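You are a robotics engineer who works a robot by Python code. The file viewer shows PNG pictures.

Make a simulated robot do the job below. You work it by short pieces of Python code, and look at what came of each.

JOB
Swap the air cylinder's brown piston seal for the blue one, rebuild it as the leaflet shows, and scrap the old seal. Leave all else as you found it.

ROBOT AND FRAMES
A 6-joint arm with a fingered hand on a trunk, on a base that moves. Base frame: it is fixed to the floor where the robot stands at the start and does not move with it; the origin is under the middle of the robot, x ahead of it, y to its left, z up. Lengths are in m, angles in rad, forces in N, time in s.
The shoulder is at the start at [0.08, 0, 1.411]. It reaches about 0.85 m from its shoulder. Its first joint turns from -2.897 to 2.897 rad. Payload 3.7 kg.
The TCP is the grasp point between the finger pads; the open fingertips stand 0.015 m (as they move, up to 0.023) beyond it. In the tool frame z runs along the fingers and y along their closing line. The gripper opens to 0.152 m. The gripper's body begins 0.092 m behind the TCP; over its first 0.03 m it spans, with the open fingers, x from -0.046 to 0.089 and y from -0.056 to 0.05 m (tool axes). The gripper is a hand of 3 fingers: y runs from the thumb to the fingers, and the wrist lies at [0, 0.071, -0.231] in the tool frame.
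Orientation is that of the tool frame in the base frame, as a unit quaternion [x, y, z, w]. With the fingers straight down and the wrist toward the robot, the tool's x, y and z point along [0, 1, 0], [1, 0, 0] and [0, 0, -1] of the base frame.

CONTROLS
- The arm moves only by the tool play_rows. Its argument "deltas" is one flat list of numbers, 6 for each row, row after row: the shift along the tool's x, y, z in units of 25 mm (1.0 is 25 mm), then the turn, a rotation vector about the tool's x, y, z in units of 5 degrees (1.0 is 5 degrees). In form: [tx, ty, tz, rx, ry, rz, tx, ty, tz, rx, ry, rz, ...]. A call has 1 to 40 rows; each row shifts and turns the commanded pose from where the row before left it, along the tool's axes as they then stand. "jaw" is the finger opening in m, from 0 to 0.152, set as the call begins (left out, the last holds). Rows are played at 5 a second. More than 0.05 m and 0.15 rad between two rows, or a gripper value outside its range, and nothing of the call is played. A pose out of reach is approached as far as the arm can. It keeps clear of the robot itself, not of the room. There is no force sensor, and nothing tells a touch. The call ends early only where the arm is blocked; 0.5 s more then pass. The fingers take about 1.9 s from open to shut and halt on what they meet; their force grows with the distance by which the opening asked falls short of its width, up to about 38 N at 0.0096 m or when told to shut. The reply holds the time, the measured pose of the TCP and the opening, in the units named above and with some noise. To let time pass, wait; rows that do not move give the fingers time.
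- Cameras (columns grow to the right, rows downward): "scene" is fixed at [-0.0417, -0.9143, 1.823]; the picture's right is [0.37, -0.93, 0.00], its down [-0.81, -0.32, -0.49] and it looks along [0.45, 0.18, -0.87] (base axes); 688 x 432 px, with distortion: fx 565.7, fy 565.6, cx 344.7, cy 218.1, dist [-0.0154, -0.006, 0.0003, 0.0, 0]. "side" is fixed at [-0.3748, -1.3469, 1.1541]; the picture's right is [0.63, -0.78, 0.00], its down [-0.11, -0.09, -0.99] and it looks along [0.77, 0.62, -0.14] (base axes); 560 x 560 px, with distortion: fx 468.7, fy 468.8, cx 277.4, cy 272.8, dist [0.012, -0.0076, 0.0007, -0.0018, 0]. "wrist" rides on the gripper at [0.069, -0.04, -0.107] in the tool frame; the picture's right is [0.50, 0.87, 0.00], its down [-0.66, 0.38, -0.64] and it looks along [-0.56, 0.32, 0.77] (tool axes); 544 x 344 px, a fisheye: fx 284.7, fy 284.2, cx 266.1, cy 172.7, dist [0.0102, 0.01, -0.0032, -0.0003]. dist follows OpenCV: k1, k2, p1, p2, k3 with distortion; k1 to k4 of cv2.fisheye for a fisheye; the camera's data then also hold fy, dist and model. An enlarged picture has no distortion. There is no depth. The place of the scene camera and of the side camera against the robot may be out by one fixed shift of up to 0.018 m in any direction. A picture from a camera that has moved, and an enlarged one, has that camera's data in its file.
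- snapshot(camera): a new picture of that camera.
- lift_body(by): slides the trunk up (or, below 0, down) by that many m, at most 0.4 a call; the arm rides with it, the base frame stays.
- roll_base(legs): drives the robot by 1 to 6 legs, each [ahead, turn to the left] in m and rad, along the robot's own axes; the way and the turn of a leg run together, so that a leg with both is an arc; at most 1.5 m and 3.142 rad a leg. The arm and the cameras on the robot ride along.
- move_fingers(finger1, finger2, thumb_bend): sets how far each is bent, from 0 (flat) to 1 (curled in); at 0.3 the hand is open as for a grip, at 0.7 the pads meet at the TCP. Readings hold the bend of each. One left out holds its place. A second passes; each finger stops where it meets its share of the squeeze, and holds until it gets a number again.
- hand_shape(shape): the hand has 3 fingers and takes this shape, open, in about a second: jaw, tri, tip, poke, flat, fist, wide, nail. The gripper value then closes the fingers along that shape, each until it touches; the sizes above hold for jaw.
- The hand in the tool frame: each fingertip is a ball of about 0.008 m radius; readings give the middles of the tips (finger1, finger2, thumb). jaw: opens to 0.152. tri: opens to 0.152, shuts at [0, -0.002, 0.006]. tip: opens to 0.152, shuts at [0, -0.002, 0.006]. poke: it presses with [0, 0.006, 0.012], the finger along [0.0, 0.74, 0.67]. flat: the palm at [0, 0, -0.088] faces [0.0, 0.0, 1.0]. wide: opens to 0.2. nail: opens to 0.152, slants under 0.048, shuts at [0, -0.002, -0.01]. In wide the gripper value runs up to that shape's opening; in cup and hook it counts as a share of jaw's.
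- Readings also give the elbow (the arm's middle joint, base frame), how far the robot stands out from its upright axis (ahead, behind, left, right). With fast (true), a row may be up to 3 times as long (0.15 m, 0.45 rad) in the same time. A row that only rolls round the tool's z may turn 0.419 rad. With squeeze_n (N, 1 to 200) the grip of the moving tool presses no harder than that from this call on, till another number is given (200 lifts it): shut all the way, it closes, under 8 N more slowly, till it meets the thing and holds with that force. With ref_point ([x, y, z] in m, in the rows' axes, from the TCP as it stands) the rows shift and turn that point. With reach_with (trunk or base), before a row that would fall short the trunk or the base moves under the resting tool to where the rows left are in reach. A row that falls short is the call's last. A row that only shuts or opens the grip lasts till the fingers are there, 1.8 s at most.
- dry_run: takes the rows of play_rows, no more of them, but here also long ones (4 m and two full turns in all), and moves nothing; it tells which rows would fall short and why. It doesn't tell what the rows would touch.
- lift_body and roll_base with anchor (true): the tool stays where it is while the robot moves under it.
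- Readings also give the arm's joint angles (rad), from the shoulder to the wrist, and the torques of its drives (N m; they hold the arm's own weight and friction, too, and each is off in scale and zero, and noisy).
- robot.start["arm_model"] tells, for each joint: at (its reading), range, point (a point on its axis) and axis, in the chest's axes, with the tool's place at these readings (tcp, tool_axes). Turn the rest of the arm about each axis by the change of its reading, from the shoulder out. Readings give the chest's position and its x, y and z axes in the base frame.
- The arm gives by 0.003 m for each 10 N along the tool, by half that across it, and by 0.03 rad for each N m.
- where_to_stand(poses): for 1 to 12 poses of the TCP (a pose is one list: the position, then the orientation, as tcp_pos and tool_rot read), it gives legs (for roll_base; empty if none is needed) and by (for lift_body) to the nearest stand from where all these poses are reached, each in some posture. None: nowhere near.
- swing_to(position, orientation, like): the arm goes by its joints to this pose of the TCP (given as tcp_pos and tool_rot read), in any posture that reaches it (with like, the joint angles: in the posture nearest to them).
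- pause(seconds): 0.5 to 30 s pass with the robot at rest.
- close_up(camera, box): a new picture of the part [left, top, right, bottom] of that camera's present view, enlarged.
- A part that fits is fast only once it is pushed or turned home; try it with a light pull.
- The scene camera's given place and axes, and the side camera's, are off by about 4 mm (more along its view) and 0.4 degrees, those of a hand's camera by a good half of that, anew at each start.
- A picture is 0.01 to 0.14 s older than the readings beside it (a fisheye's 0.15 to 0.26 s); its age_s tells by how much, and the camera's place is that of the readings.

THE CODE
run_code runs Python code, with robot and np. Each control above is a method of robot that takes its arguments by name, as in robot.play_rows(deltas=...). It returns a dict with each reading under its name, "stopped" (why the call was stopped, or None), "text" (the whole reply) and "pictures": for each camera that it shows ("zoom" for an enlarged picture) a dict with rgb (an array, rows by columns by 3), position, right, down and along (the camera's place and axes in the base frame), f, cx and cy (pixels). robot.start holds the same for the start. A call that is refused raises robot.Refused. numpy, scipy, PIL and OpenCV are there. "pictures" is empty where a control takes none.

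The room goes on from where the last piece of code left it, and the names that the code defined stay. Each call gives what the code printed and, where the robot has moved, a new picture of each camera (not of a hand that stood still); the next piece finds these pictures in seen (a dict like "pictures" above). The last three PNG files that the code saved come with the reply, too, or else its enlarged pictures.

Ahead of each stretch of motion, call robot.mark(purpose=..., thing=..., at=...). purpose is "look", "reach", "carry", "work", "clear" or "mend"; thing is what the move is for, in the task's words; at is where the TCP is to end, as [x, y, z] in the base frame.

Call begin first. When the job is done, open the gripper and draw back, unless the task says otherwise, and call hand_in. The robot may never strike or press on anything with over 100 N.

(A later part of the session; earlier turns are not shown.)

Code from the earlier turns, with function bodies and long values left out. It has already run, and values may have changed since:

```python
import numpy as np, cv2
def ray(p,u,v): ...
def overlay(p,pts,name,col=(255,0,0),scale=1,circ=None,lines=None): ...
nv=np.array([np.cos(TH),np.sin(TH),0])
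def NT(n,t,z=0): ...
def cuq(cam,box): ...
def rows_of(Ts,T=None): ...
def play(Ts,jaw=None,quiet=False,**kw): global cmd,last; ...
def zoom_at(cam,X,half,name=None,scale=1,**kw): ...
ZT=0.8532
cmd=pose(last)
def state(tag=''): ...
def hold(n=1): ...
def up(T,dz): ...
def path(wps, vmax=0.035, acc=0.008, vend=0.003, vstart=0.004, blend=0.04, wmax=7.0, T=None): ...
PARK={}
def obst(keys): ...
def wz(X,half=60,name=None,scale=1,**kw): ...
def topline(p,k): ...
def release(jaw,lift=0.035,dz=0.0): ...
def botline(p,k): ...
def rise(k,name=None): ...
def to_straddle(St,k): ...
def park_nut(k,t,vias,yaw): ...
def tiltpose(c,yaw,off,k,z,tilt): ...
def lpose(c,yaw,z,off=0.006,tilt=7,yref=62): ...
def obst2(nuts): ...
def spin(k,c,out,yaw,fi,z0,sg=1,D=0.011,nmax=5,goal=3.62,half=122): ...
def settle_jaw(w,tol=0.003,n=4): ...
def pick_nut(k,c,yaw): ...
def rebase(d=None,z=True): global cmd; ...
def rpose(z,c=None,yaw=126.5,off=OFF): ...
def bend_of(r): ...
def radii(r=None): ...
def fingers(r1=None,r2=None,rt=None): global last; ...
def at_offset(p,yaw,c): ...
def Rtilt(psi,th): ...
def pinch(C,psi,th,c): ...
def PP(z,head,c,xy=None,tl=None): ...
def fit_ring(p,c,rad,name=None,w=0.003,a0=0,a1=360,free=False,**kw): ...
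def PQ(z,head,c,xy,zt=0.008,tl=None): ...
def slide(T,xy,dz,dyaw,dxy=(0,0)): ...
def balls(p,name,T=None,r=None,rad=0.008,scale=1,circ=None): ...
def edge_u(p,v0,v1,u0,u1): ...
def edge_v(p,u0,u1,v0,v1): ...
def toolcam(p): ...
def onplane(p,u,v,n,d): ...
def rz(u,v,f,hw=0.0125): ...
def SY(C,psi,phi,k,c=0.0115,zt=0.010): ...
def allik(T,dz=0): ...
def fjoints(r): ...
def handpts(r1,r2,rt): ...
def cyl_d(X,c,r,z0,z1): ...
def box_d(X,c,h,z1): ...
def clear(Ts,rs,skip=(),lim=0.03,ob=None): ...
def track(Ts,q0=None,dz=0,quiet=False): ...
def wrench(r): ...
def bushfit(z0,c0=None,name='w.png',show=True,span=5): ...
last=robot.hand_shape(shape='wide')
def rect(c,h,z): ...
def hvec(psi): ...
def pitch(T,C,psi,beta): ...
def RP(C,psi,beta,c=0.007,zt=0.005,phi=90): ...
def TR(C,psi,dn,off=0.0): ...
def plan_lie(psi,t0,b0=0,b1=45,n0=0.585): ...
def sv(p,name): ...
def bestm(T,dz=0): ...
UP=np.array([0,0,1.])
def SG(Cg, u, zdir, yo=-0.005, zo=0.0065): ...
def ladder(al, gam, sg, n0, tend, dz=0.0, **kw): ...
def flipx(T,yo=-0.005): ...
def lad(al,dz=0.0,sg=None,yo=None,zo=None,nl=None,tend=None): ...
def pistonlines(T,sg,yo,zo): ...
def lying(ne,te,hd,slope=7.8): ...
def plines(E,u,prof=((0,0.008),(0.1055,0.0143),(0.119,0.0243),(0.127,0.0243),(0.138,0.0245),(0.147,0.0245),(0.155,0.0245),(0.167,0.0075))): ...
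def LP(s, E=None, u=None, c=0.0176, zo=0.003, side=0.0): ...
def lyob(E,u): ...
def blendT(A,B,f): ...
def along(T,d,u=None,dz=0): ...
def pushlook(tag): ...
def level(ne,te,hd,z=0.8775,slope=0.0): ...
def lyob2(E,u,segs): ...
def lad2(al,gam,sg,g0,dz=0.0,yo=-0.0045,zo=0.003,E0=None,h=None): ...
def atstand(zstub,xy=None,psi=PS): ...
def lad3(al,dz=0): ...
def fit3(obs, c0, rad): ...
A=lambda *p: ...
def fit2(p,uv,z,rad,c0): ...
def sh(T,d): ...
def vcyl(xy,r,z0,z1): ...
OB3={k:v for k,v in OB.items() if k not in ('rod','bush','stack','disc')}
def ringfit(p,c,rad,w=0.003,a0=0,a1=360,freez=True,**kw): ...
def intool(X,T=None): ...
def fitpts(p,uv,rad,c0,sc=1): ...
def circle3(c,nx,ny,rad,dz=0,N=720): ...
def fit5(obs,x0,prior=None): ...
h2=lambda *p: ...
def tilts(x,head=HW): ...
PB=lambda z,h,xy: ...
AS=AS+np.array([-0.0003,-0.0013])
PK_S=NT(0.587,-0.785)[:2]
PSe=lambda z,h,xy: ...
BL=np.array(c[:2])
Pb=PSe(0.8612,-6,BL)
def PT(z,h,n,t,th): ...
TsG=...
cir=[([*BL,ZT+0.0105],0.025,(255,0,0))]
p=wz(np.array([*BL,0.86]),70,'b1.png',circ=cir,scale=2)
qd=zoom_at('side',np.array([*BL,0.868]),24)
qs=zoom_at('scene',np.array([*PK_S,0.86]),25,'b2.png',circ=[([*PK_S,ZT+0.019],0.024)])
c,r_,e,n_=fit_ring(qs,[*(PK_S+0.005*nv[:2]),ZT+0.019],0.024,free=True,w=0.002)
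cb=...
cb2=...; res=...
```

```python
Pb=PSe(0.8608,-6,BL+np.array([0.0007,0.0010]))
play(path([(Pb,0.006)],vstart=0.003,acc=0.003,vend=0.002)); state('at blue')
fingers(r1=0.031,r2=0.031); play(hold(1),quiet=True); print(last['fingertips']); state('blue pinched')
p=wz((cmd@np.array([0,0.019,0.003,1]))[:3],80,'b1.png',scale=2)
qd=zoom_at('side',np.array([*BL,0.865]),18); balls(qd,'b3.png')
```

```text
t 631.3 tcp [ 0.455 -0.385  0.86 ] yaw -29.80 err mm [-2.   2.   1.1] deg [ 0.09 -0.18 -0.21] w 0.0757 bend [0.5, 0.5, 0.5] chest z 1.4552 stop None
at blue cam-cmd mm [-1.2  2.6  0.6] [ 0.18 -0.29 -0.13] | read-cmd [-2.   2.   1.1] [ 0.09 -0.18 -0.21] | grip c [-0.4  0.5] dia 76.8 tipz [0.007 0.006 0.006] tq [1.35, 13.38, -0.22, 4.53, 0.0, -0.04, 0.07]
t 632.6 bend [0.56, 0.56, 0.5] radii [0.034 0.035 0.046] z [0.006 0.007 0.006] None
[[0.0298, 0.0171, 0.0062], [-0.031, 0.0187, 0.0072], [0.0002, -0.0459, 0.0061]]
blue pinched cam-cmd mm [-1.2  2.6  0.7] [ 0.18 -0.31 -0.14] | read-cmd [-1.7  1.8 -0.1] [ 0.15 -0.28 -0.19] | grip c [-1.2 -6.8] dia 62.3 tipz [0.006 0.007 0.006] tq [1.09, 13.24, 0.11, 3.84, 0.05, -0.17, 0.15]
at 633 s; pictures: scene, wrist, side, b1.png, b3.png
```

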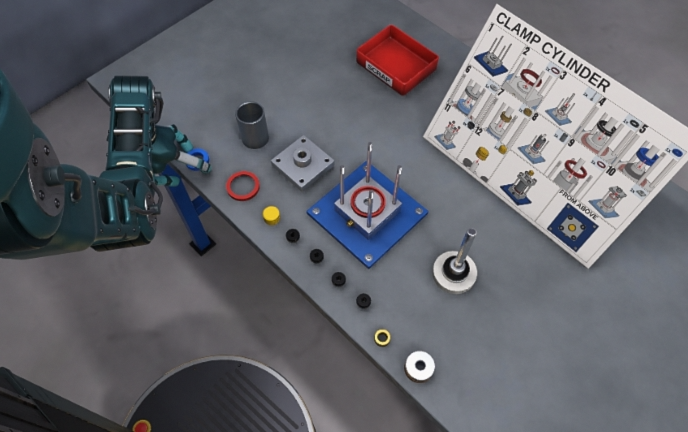

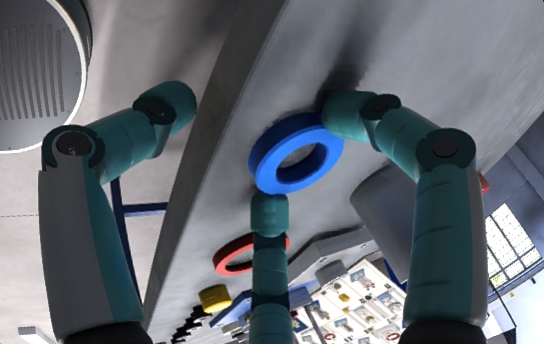

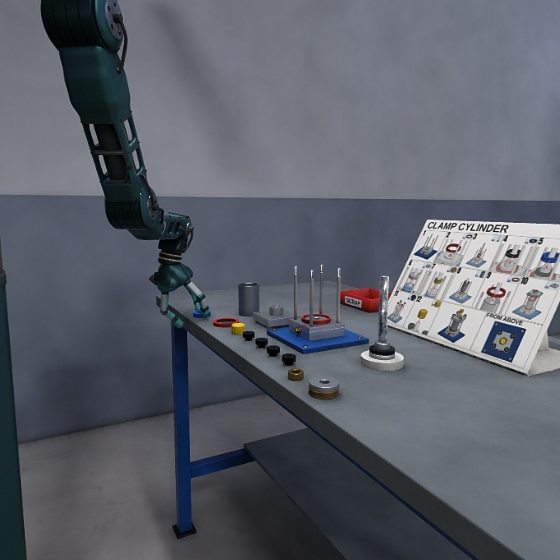

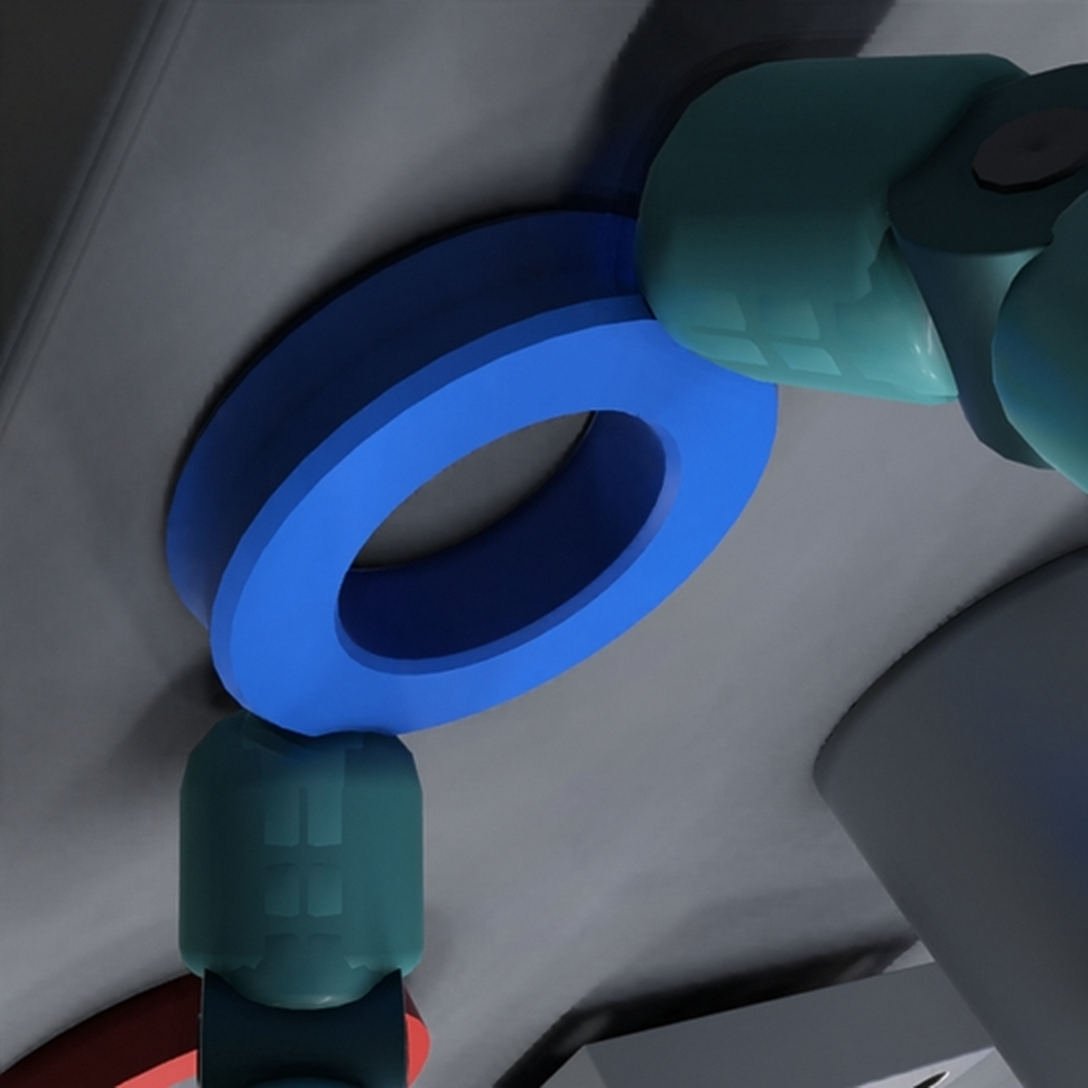

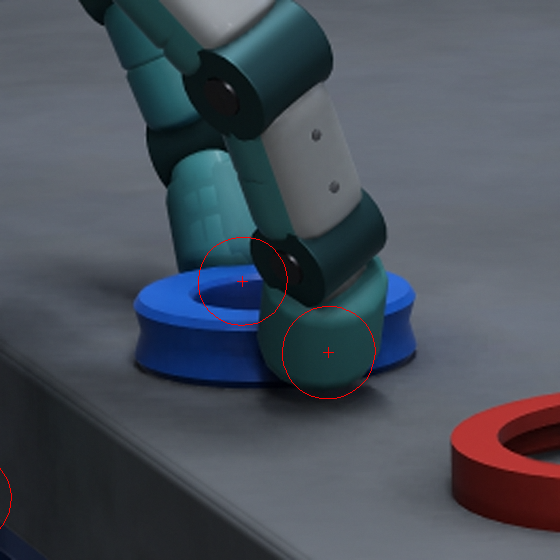

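```python
robot.mark(purpose='carry',thing='blue seal, onto the piston hub',at=list(PSe(0.8926,40,AS)[:3,3]))
play(path([(up(cmd,0.020),0.007)],vstart=0.002,acc=0.003,vend=0.006)); print(last['fingertips']); state('blue up')
p=wz((cmd@np.array([0,0.019,0.003,1]))[:3],80,'b1.png',scale=2)
qd=zoom_at('side',np.array([*BL,0.875]),18); balls(qd,'b3.png')
qq=zoom_at('scene',np.array([*AS,0.94]),36); c,r_,e,n_=fit_ring(qq,[*AS,0.8686],0.04); print('stand',c,e,n_); ct,r2,e2,n2=fit_ring(qq,[*c[:2],1.0235],0.0068,w=0.0015); print('rod top',ct,e2)
overlay(qq,None,'b2.png',circ=[(c,0.04),(ct,0.0068),([*c[:2],0.8965],0.0135)])
```

```text
t 634.6 tcp [ 0.456 -0.385  0.88 ] yaw -29.80 err mm [-1.1  1.7  1.2] deg [ 0.09 -0.18 -0.21] w 0.0561 bend [0.55, 0.56, 0.5] chest z 1.4552 stop None
[[0.0315, 0.0178, 0.0073], [-0.0292, 0.0174, 0.0069], [0.0002, -0.0459, 0.0061]]
blue up cam-cmd mm [-2.6  2.6 -0.4] [ 0.21 -0.16 -0.1 ] | read-cmd [-1.1  1.7  1.2] [ 0.09 -0.18 -0.21] | grip c [ 1.3 -6.9] dia 62.0 tipz [0.007 0.007 0.006] tq [0.8, 13.85, 0.03, 4.44, -0.04, 0.01, 0.07]
stand [ 0.421 -0.962  0.869] 5.310630561138757e-05 53
rod top [ 0.421 -0.962  1.024] 0.00028882820283420135
at 635 s; pictures: scene, wrist, side, b1.png, b3.png, b2.png
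```

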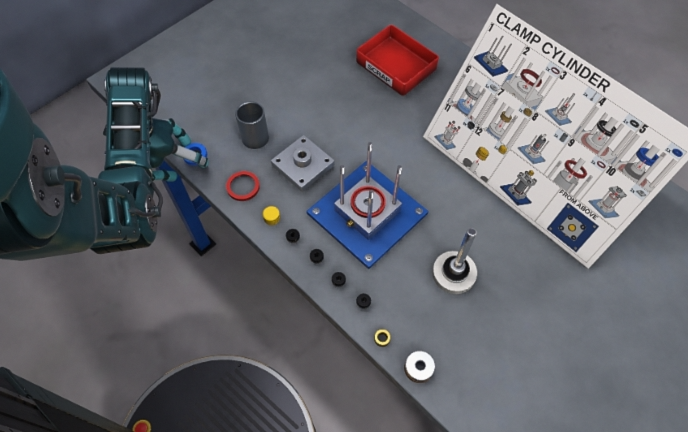

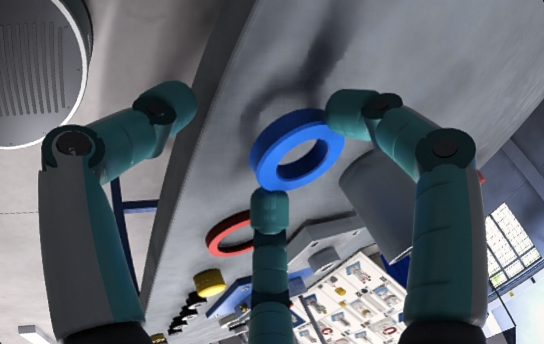

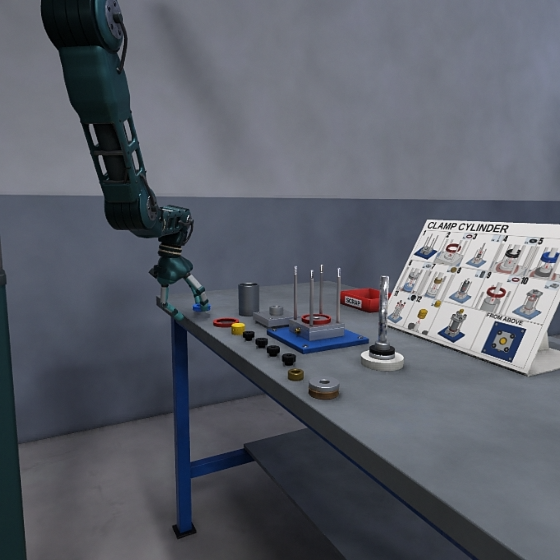

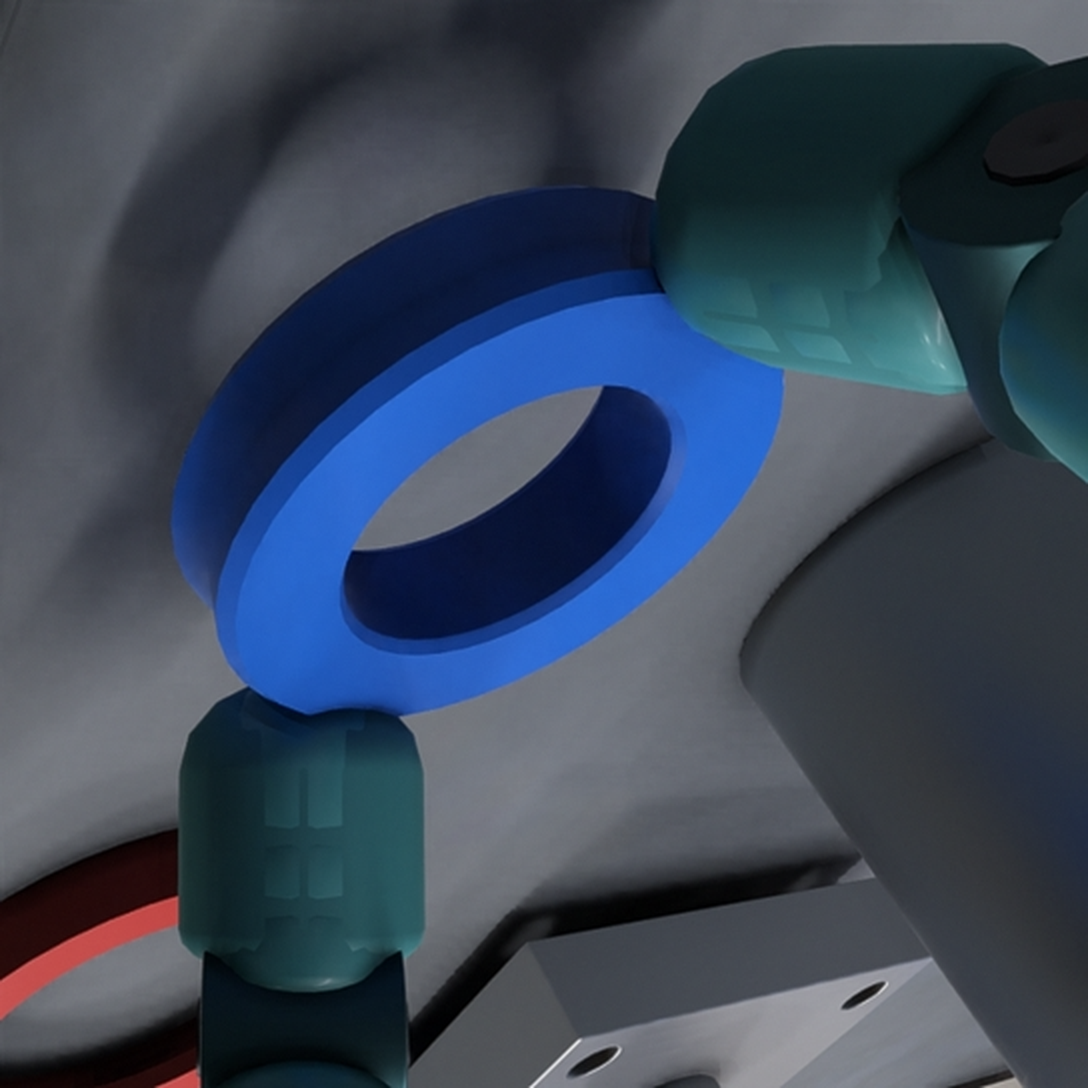

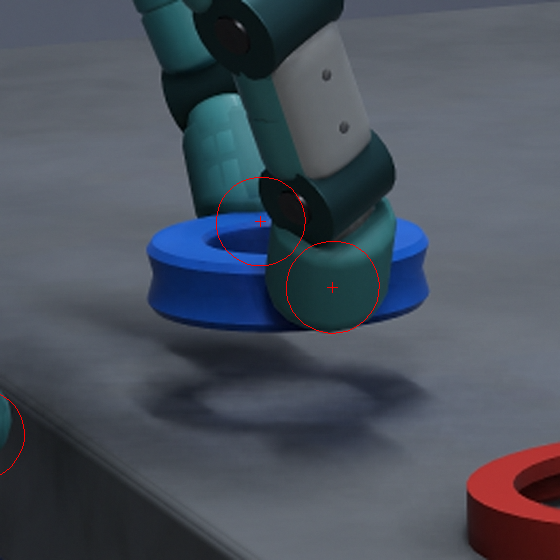

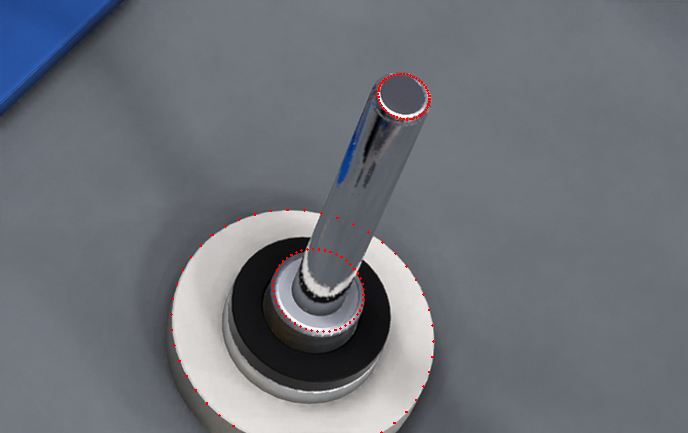

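```python
AS=c[:2].copy(); pref=cuq('wrist',[230,90,360,220])
for k,a in (('rod',(0.008,0.86,1.0235)),('bush',(0.014,0.885,0.8965)),('washer',(0.014,0.885,0.8965)),('seal',(0.014,0.885,0.8965)),('low',(0.0245,0.8686,0.8853)),('disc',(0.04,0.853,0.8686))): OB3[k]=vcyl(AS,*a)
OB3.pop('blue',None); OB3['pseal']=vcyl(PARK['washerc'],0.027,ZT,ZT+0.019)
def PTb(z,h,xy,th=27): return PQ(z,h,0.0176,xy,zt=0.007,tl=th)
Top=PTb(1.046,67,AS)
wp=[PTb(0.925,-4,NT(0.605,-0.215)[:2],33),PTb(0.945,2,NT(0.635,-0.33)[:2],42),PTb(0.95,12,NT(0.63,-0.52)[:2],44),PTb(0.985,40,NT(0.655,-0.69)[:2],36),PTb(1.047,63,NT(0.725,-0.725)[:2],28),(Top,0.015)]
Ts=path(wp,vmax=0.034,wmax=6,acc=0.006,blend=[0.03,0.06,0.08,0.05,0.025],vstart=0.005,vend=0.003); print(len(Ts)); m=track(Ts); clear(Ts,(0.035,0.035,0.046),lim=0.035,ob=OB3)
for T in Ts[-10:]:
    b=(T@np.array([0,0.0176,0.007,1]))[:3]; print('%.1f/%.4f'%(1000*np.linalg.norm(b[:2]-AS),b[2]-0.009),end=' ')
assert m>0.05
def shift_px(a,b,mask):
    import cv2
    ma=mask(a['rgb']); mb=mask(b['rgb']); ya,xa=np.nonzero(ma); yb,xb_=np.nonzero(mb); return round(xb_.mean()-xa.mean(),1),round(yb.mean()-ya.mean(),1),round(len(xb_)/len(xa),3)
bluem=lambda im:(im[...,2].astype(int)>im[...,1].astype(int)*1.45)&(im[...,2]>35)
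play(Ts[:7]); print(last['fingertips'])
pn=cuq('wrist',[230,90,360,220]); print(shift_px(pref,pn,bluem)); sv(pref,'b1.png'); sv(pn,'b2.png')
```

```text
28
rows 28 min margin 0.01 @18 max jump 0.21 min |q6| 1.73 end q [ 0.606  0.791  0.     1.072 -0.232 -1.826 -1.765]
table 5.4@0(ft.2)  rod 18.7@25(f2.2)  cap 22.1@8(ft.2)  nutB 27.4@10(ft.2)  ring 27.6@5(ft.2)  nutL 31.3@12(ft.2)
113.7/0.9799 97.6/0.9921 80.2/1.0067 65.2/1.0198 53.6/1.0301 42.6/1.0353 30.9/1.0373 17.0/1.0374 5.7/1.0371 0.0/1.0370 Traceback (most recent call last):
  File "code209", line 10, in <module>
    assert m>0.05
           ^^^^^^
AssertionError
at 635 s; pictures: 1298_zoom.png
```

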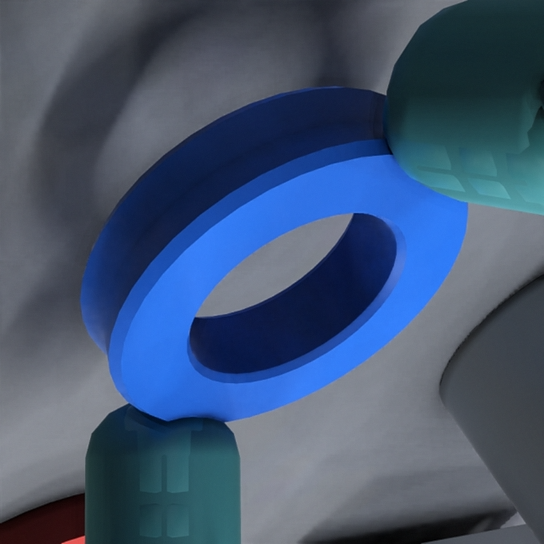

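```python
wp=[PTb(0.925,-4,NT(0.605,-0.215)[:2],33),PTb(0.945,2,NT(0.635,-0.33)[:2],42),PTb(0.95,14,NT(0.63,-0.52)[:2],45),PTb(0.975,46,NT(0.66,-0.70)[:2],39),PTb(1.047,66,NT(0.725,-0.73)[:2],29),(Top,0.015)]
Ts=path(wp,vmax=0.034,wmax=6,acc=0.006,blend=[0.03,0.06,0.08,0.05,0.025],vstart=0.005,vend=0.003); print(len(Ts)); m=track(Ts); clear(Ts,(0.035,0.035,0.046),lim=0.035,ob=OB3)
for T in Ts[-10:]:
    b=(T@np.array([0,0.0176,0.007,1]))[:3]; print('%.1f/%.4f'%(1000*np.linalg.norm(b[:2]-AS),b[2]-0.009),end=' ')
assert m>0.05
def shift_px(a,b,mask):
    ma=mask(a['rgb']); mb=mask(b['rgb']); ya,xa=np.nonzero(ma); yb,xb_=np.nonzero(mb); return round(xb_.mean()-xa.mean(),1),round(yb.mean()-ya.mean(),1),round(len(xb_)/len(xa),3)
bluem=lambda im:(im[...,2].astype(int)>im[...,1].astype(int)*1.45)&(im[...,2]>35)
play(Ts[:6]); print(last['fingertips'])
pn=cuq('wrist',[230,90,360,220]); print(shift_px(pref,pn,bluem)); sv(pref,'b1.png'); sv(pn,'b2.png')
```

```text
28
rows 28 min margin 0.08 @21 max jump 0.23 min |q6| 1.73 end q [ 0.606  0.791  0.     1.072 -0.232 -1.826 -1.765]
table 5.4@0(ft.2)  rod 19.3@25(f2.2)  cap 21.8@8(ft.2)  nutB 26.8@10(ft.2)  ring 27.6@5(ft.2)  nutL 29.4@12(ft.2)  nutF 33.3@13(ft.2)
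111.1/0.9689 96.0/0.9818 79.6/0.9993 65.1/1.0157 54.1/1.0284 43.3/1.0348 31.5/1.0373 17.3/1.0374 5.8/1.0371 0.0/1.0370 t 636.3 tcp [ 0.438 -0.498  0.928] yaw -24.13 err mm [-4.2 -0.4 -2.5] deg [-0.14 -0.19  0.04] w 0.0561 bend [0.55, 0.56, 0.5] chest z 1.4552 stop None
[[0.0315, 0.0178, 0.0073], [-0.0292, 0.0174, 0.0069], [0.0002, -0.0459, 0.0061]]
(np.float64(-26.8), np.float64(26.0), 1.111)
at 636 s; pictures: scene, wrist, side, b1.png, b2.png
```

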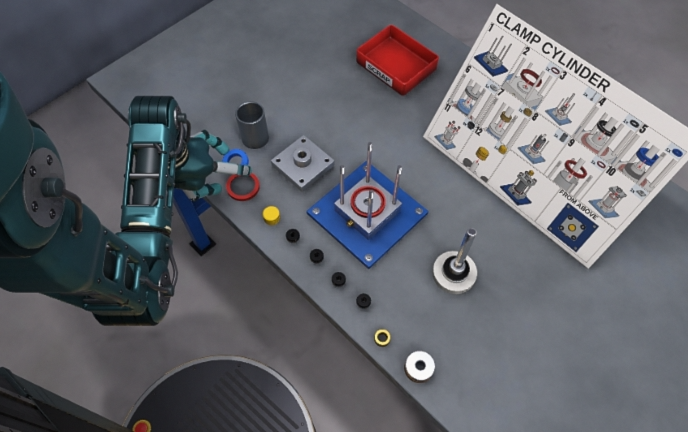

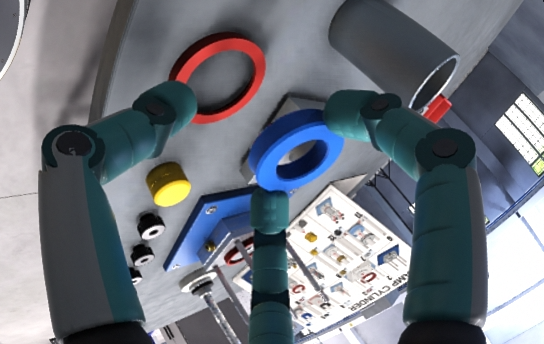

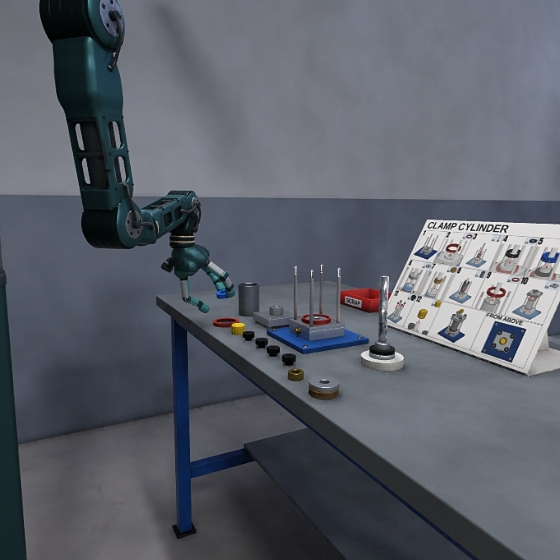

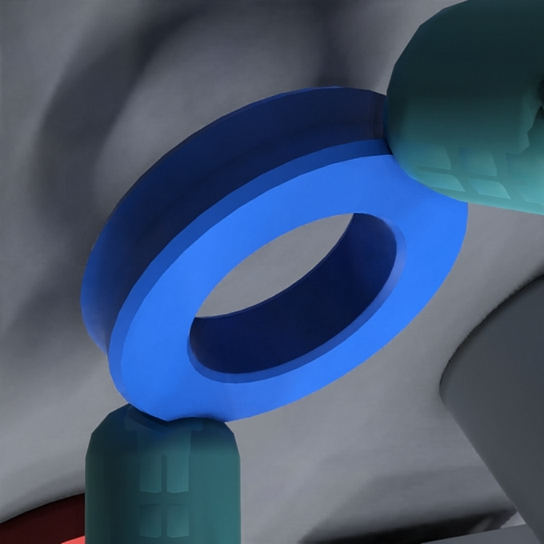

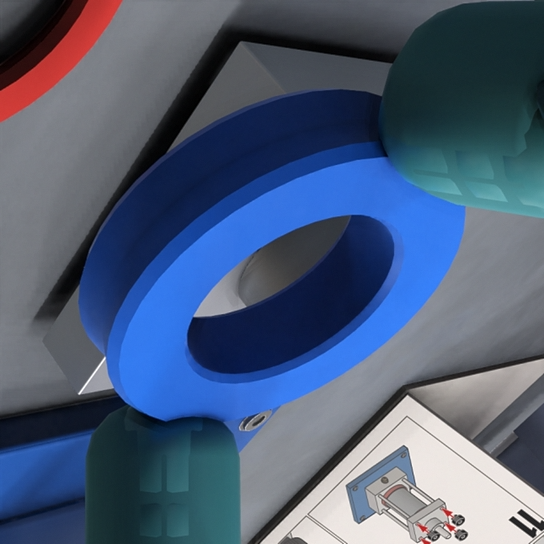

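```python
Ts=path(wp[1:],vmax=0.034,wmax=6,acc=0.007,blend=[0.03,0.08,0.05,0.025],vstart=0.008,vend=0.003); m=track(Ts); clear(Ts,(0.035,0.035,0.046),lim=0.035,ob=OB3); assert m>0.05
play(Ts); print(last['fingertips']); state('blue over rod')
p=wz((cmd@np.array([0,0.017,0.010,1]))[:3],80,'b1.png',scale=2)
qd=zoom_at('side',np.array([*AS,1.03]),26,'b3.png',circ=[([*AS,1.0235],0.008,(0,255,0)),([*AS,1.038],0.025,(255,0,0))])
qs=zoom_at('scene',np.array([*AS,1.03]),40,'b2.png',circ=[([*AS,1.0235],0.008,(0,255,0))])
```

```text
rows 23 min margin 0.08 @16 max jump 0.23 min |q6| 1.79 end q [ 0.609  0.789  0.     1.075 -0.232 -1.826 -1.768]
rod 19.2@20(f2.2)  cap 22.9@4(ft.2)  nutB 27.8@5(ft.2)  ring 27.8@0(ft.2)  nutL 28.5@7(ft.2)  nutF 34.0@9(ft.2)
t 641.5 tcp [ 0.408 -0.976  1.045] yaw 43.47 err mm [ 0.3 -1.4  0.8] deg [ 0.13 -0.15 -0.04] w 0.0563 bend [0.55, 0.57, 0.5] chest z 1.4552 stop None
[[0.0315, 0.0178, 0.0073], [-0.0292, 0.0174, 0.0069], [0.0002, -0.0459, 0.0061]]
blue over rod cam-cmd mm [-0.5  0.9  1. ] [ 0.05 -0.14 -0.01] | read-cmd [ 0.3 -1.4  0.8] [ 0.13 -0.15 -0.04] | grip c [ 1.3 -6.9] dia 62.0 tipz [0.007 0.007 0.006] tq [1.27, 19.82, 0.41, 4.48, -0.12, 0.11, 0.11]
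at 641 s; pictures: scene, wrist, side, b1.png, b3.png, b2.png
```

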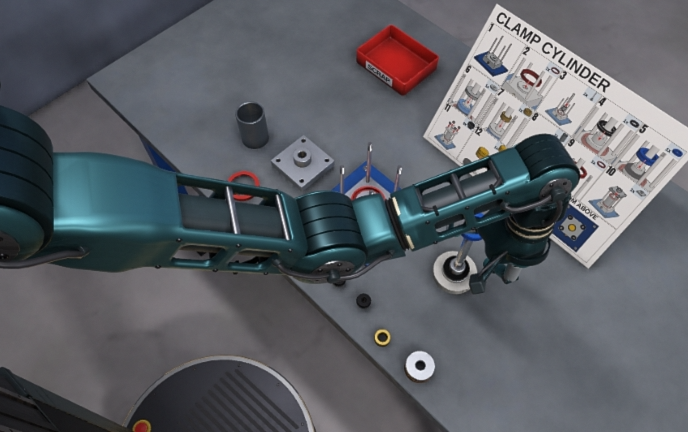

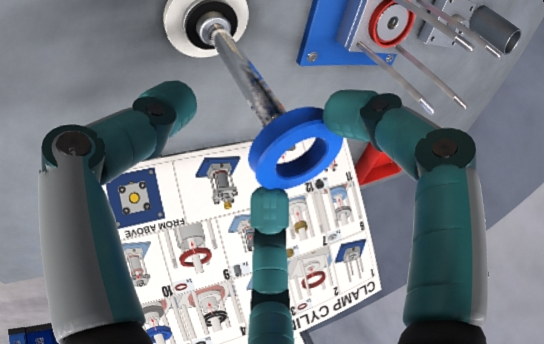

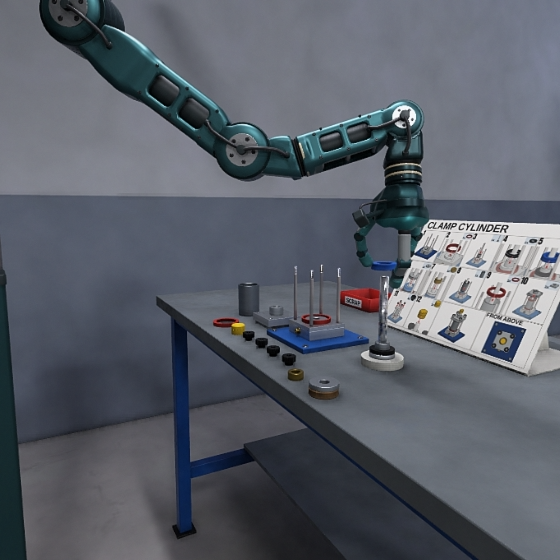

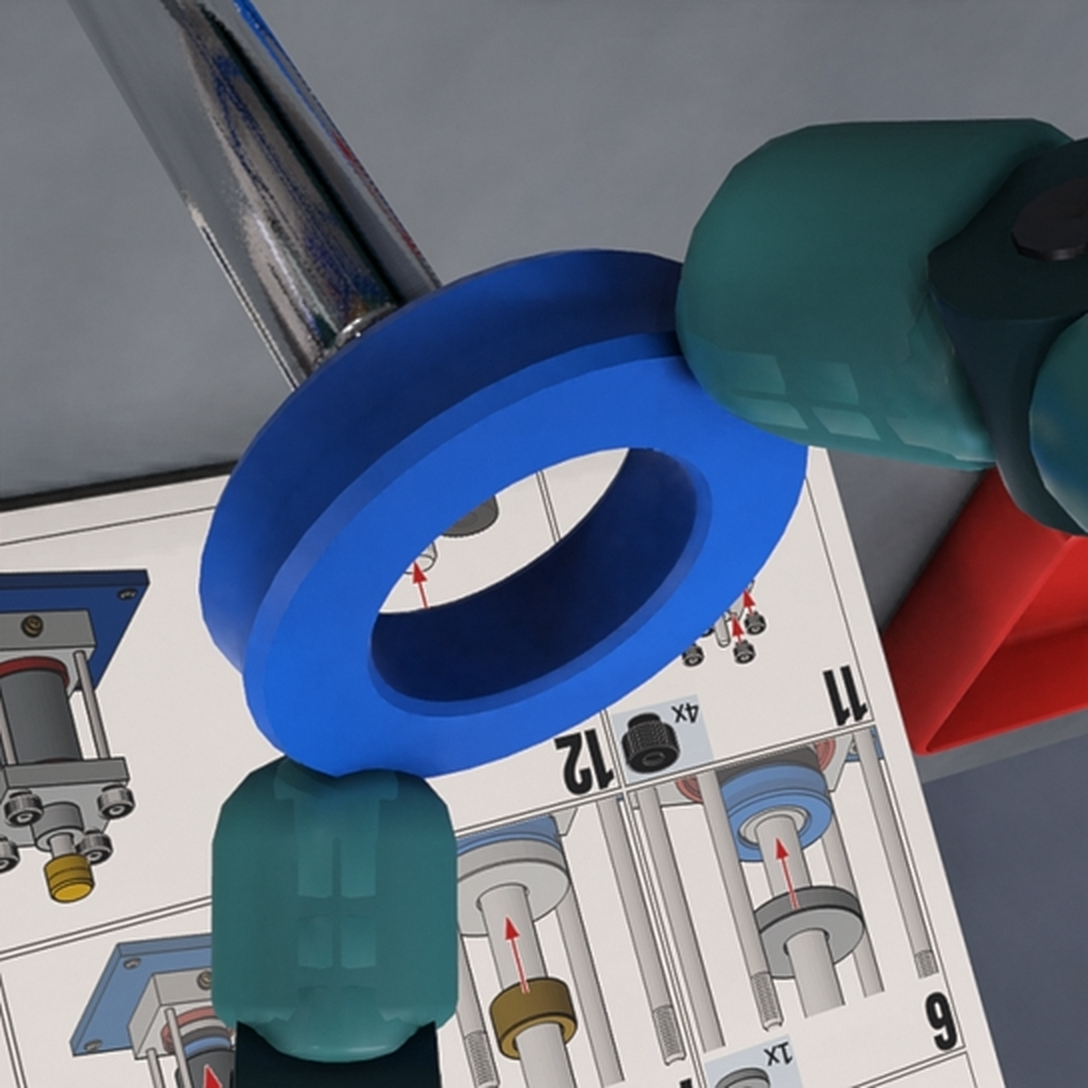

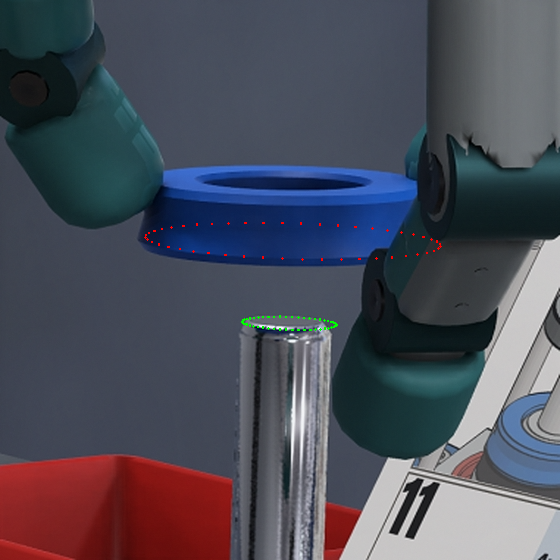

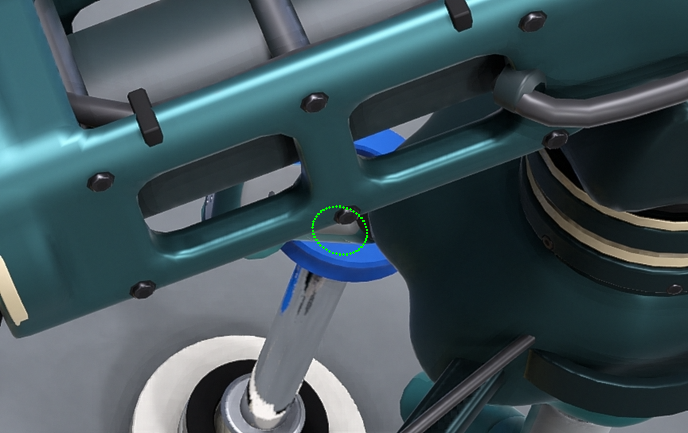

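```python
xs_,res=fit5([(p,h2((244,665),(268,580),(340,475),(440,400),(560,345),(660,331)),0.0252,-0.0021),(p,h2((200,570),(225,480),(300,385),(420,298),(520,258),(620,251)),0.0252,-0.0091),(p,h2((262,690),(290,585),(380,475),(500,395),(640,357),(790,520),(700,640),(560,735),(440,776)),0.0238,0.0)],[*AS,1.048,0,0])
print(np.round(xs_[:3],4),tilts(xs_,67),res,intool(xs_[:3]),np.round((xs_[:2]-AS)*1000,1))
```

```text
[ 0.418 -0.962  1.048] tilt toward heading -0.1, left 0.2 [ 5.6  5.9  2.3  3.4  4.4  7.7 -0.5 -4.6 -5.4 -5.6 -4.9 -0.6  0.5 -0.6 -2.7 -2.9  1.3  1.4 -0.2 -0.8 -1.3] [ 2.2 16.7  3.8] [-3.2  0. ]
at 641 s; pictures: none, as the robot has not moved
```

```python
AQ=AS+np.array([0.002,-0.0008])
Ts=path([(PTb(1.02,62,AQ),0.012),PTb(0.96,49,AQ),(PTb(0.925,43,AQ),0.016),(PTb(0.9105,42,AQ),0.006)],vmax=0.016,wmax=5,acc=0.004,blend=0.02,vend=0.002); track(Ts); print(len(Ts))
play(Ts); print(last['fingertips']); state('blue above hub')
p=wz(np.array([*AS,0.895]),80,'b1.png',scale=2)
qd=zoom_at('side',np.array([*AS,0.893]),22,'b3.png')
```

```text
rows 13 min margin 0.19 @0 max jump 0.07 min |q6| 1.49 end q [ 0.602  0.713  0.     0.709 -0.217 -1.493 -1.236]
13
t 644.3 tcp [ 0.404 -0.968  0.908] yaw 18.40 err mm [-1.6  0.6 -0.2] deg [ 0.24 -0.4  -0.04] w 0.0563 bend [0.55, 0.57, 0.5] chest z 1.4553 stop None
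[[0.0315, 0.0178, 0.0073], [-0.0292, 0.0174, 0.0069], [0.0002, -0.0459, 0.0061]]
blue above hub cam-cmd mm [-2.   1.7 -1. ] [ 0.34 -0.39 -0.04] | read-cmd [-1.6  0.6 -0.2] [ 0.24 -0.4  -0.04] | grip c [ 1.3 -6.9] dia 62.0 tipz [0.007 0.007 0.006] tq [0.99, 18.05, -0.15, 4.9, -0.17, -0.13, 0.17]
at 644 s; pictures: scene, wrist, side, b1.png, b3.png
```

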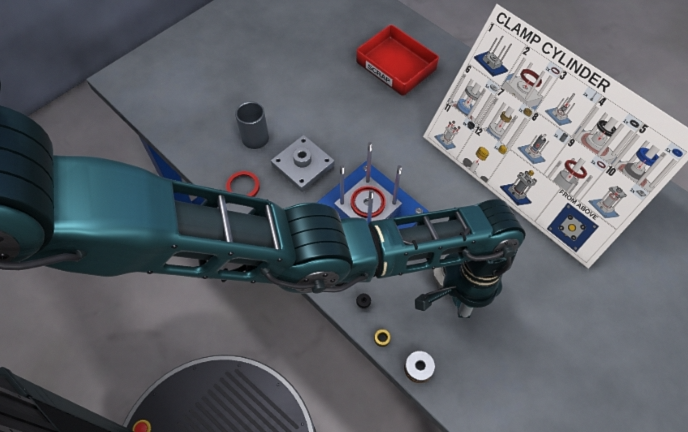

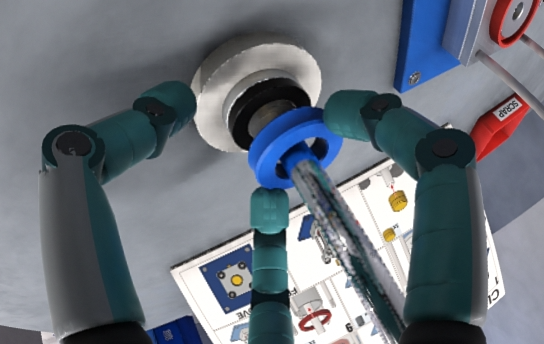

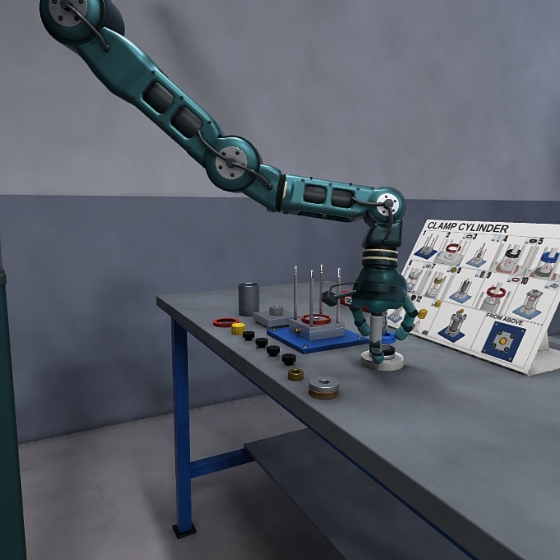

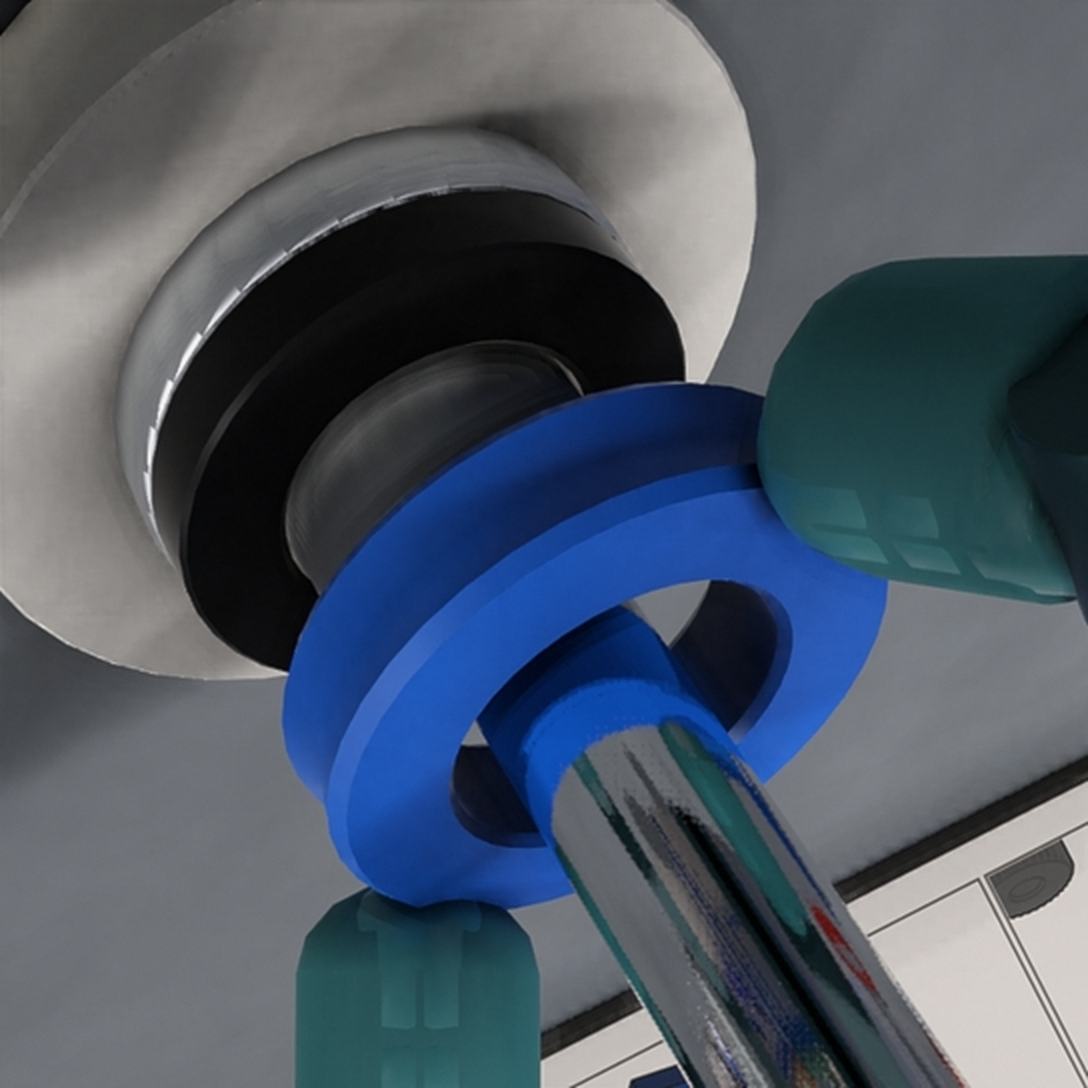

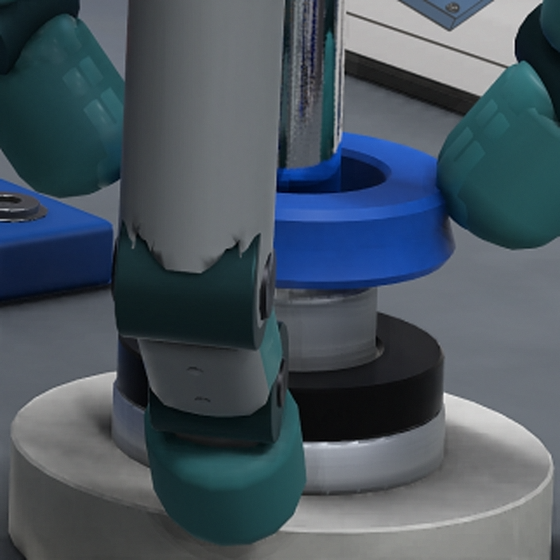

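```python
def azi(p,pts,sc=2):
    out=[]
    for u,v in pts:
        o,d=ray(p,(u+0.5)/sc-0.5,(v+0.5)/sc-0.5); out.append(np.degrees(np.arctan2(d[1],d[0])))
    return np.array(out),o
def mid_az(p,L,Rr,rad,sc=2):
    a,o=azi(p,L,sc); b,_=azi(p,Rr,sc); lo,hi=(a.min(),b.max()) if a.mean()<b.mean() else (b.min(),a.max())
    D=rad/np.sin(np.radians(hi-lo)/2); m=np.radians((lo+hi)/2); return (lo+hi)/2,D,o[:2]+D*np.array([np.cos(m),np.sin(m)])
r_=mid_az(p,[(556,850),(660,1045)],[(735,740),(950,1080)],0.008); print('rod',r_)
b_=mid_az(p,[(452,770),(451,790),(456,812),(468,830)],[(780,605),(790,625),(793,645),(765,590)],0.0153); print('seal bore',b_)
f_=mid_az(p,[(116,430),(125,480),(145,530),(165,565)],[(600,205),(620,235)],0.0244); print('flange',f_)
k_=mid_az(p,[(180,560),(195,610),(225,645)],[(640,270),(670,310),(684,350)],0.0243); print('black',k_)
s_=mid_az(p,[(283,730),(295,770),(328,830),(345,865),(365,885)],[(870,575),(887,590)],0.0252); print('seal',s_)
print('sideways offset mm',np.radians(b_[0]-r_[0])*r_[1]*1000,np.radians(b_[0]-k_[0])*r_[1]*1000)
```

```text
rod (np.float64(-14.747960231521983), np.float64(0.1169184416347927), array([ 0.416, -0.962]))
seal bore (np.float64(-13.848862195368824), np.float64(0.12359267469304908), array([ 0.423, -0.962]))
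flange (np.float64(-14.945618622675903), np.float64(0.11700290273907912), array([ 0.416, -0.963]))
black (np.float64(-14.90344579498131), np.float64(0.12056819148622391), array([ 0.42 , -0.963]))
seal (np.float64(-14.58473319738558), np.float64(0.13049211264358904), array([ 0.429, -0.965]))
sideways offset mm 1.8347100285096498 2.151995698254686
at 644 s; pictures: none, as the robot has not moved
```

```python
play(path([(sh(cmd,-0.0028*hvec(25.8)-0.0025*UP),0.003)],vstart=0.002,vend=0.002)); state('blue at hub')
p=wz(np.array([*AS,0.895]),80,'b1.png',scale=2)
qd=zoom_at('side',np.array([*AS,0.893]),22,'b3.png')
```

```text
t 645.0 tcp [ 0.402 -0.969  0.906] yaw 18.40 err mm [-1.2  0.5 -0.5] deg [ 0.24 -0.4  -0.04] w 0.0563 bend [0.55, 0.57, 0.5] chest z 1.4553 stop None
blue at hub cam-cmd mm [-2.  2. -2.] [ 0.36 -0.35 -0.05] | read-cmd [-1.2  0.5 -0.5] [ 0.24 -0.4  -0.04] | grip c [ 1.3 -6.9] dia 62.0 tipz [0.007 0.007 0.006] tq [1.3, 17.68, 0.16, 4.2, -0.13, 0.0, 0.14]
at 645 s; pictures: scene, wrist, side, b1.png, b3.png
```

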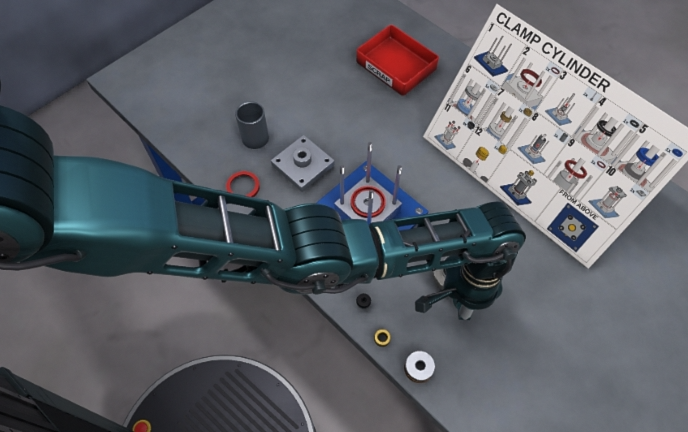

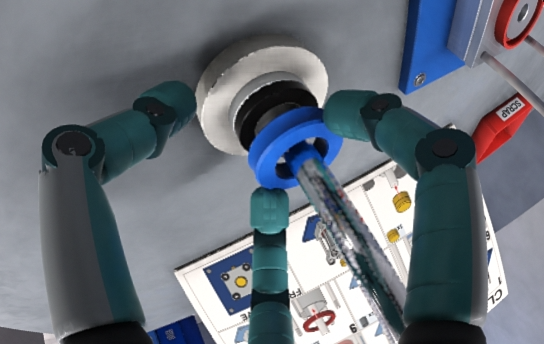

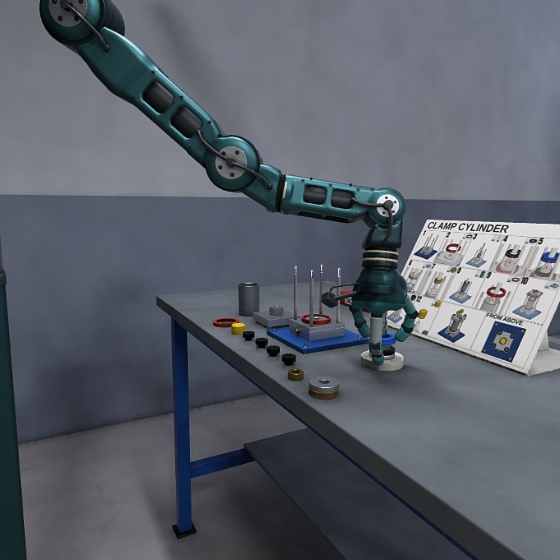

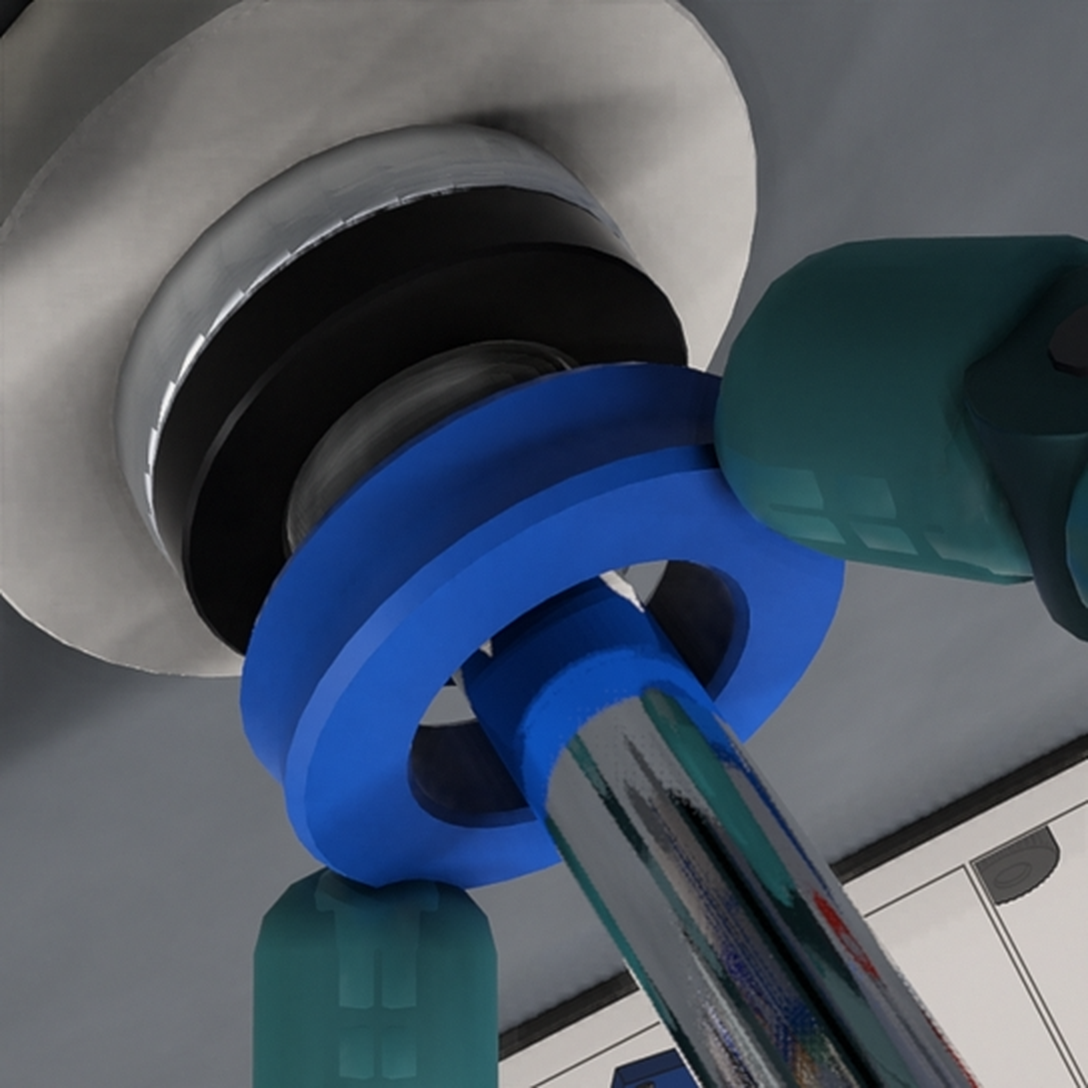

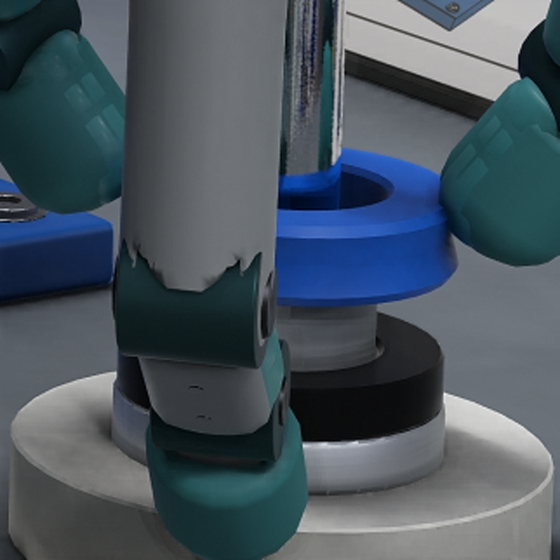

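```python
r_=mid_az(p,[(548,825),(660,1020)],[(742,745),(960,1075)],0.008); print('rod',r_)
b_=mid_az(p,[(409,750),(408,770),(413,792),(425,810)],[(737,585),(747,605),(750,625),(722,570)],0.0153); print('seal bore',b_)
print('sideways offset mm',np.radians(b_[0]-r_[0])*r_[1]*1000)
clear([up(cmd,-0.0165)],(0.035,0.035,0.046),lim=0.02,ob=OB3)
```

```text
rod (np.float64(-13.613755900351718), np.float64(0.12284855034100725), array([ 0.42 , -0.962]))
seal bore (np.float64(-13.864916959053057), np.float64(0.12339741692159928), array([ 0.42 , -0.963]))
sideways offset mm -0.5385173607163687
low 0.2@0(f1.2)  table 2.3@0(ft.2)  bush 6.6@0(f1.2)  washer 6.6@0(f1.2)  seal 6.6@0(f1.2)  disc 10.3@0(ft.2)  rod 10.9@0(palm)
at 645 s; pictures: none, as the robot has not moved
```

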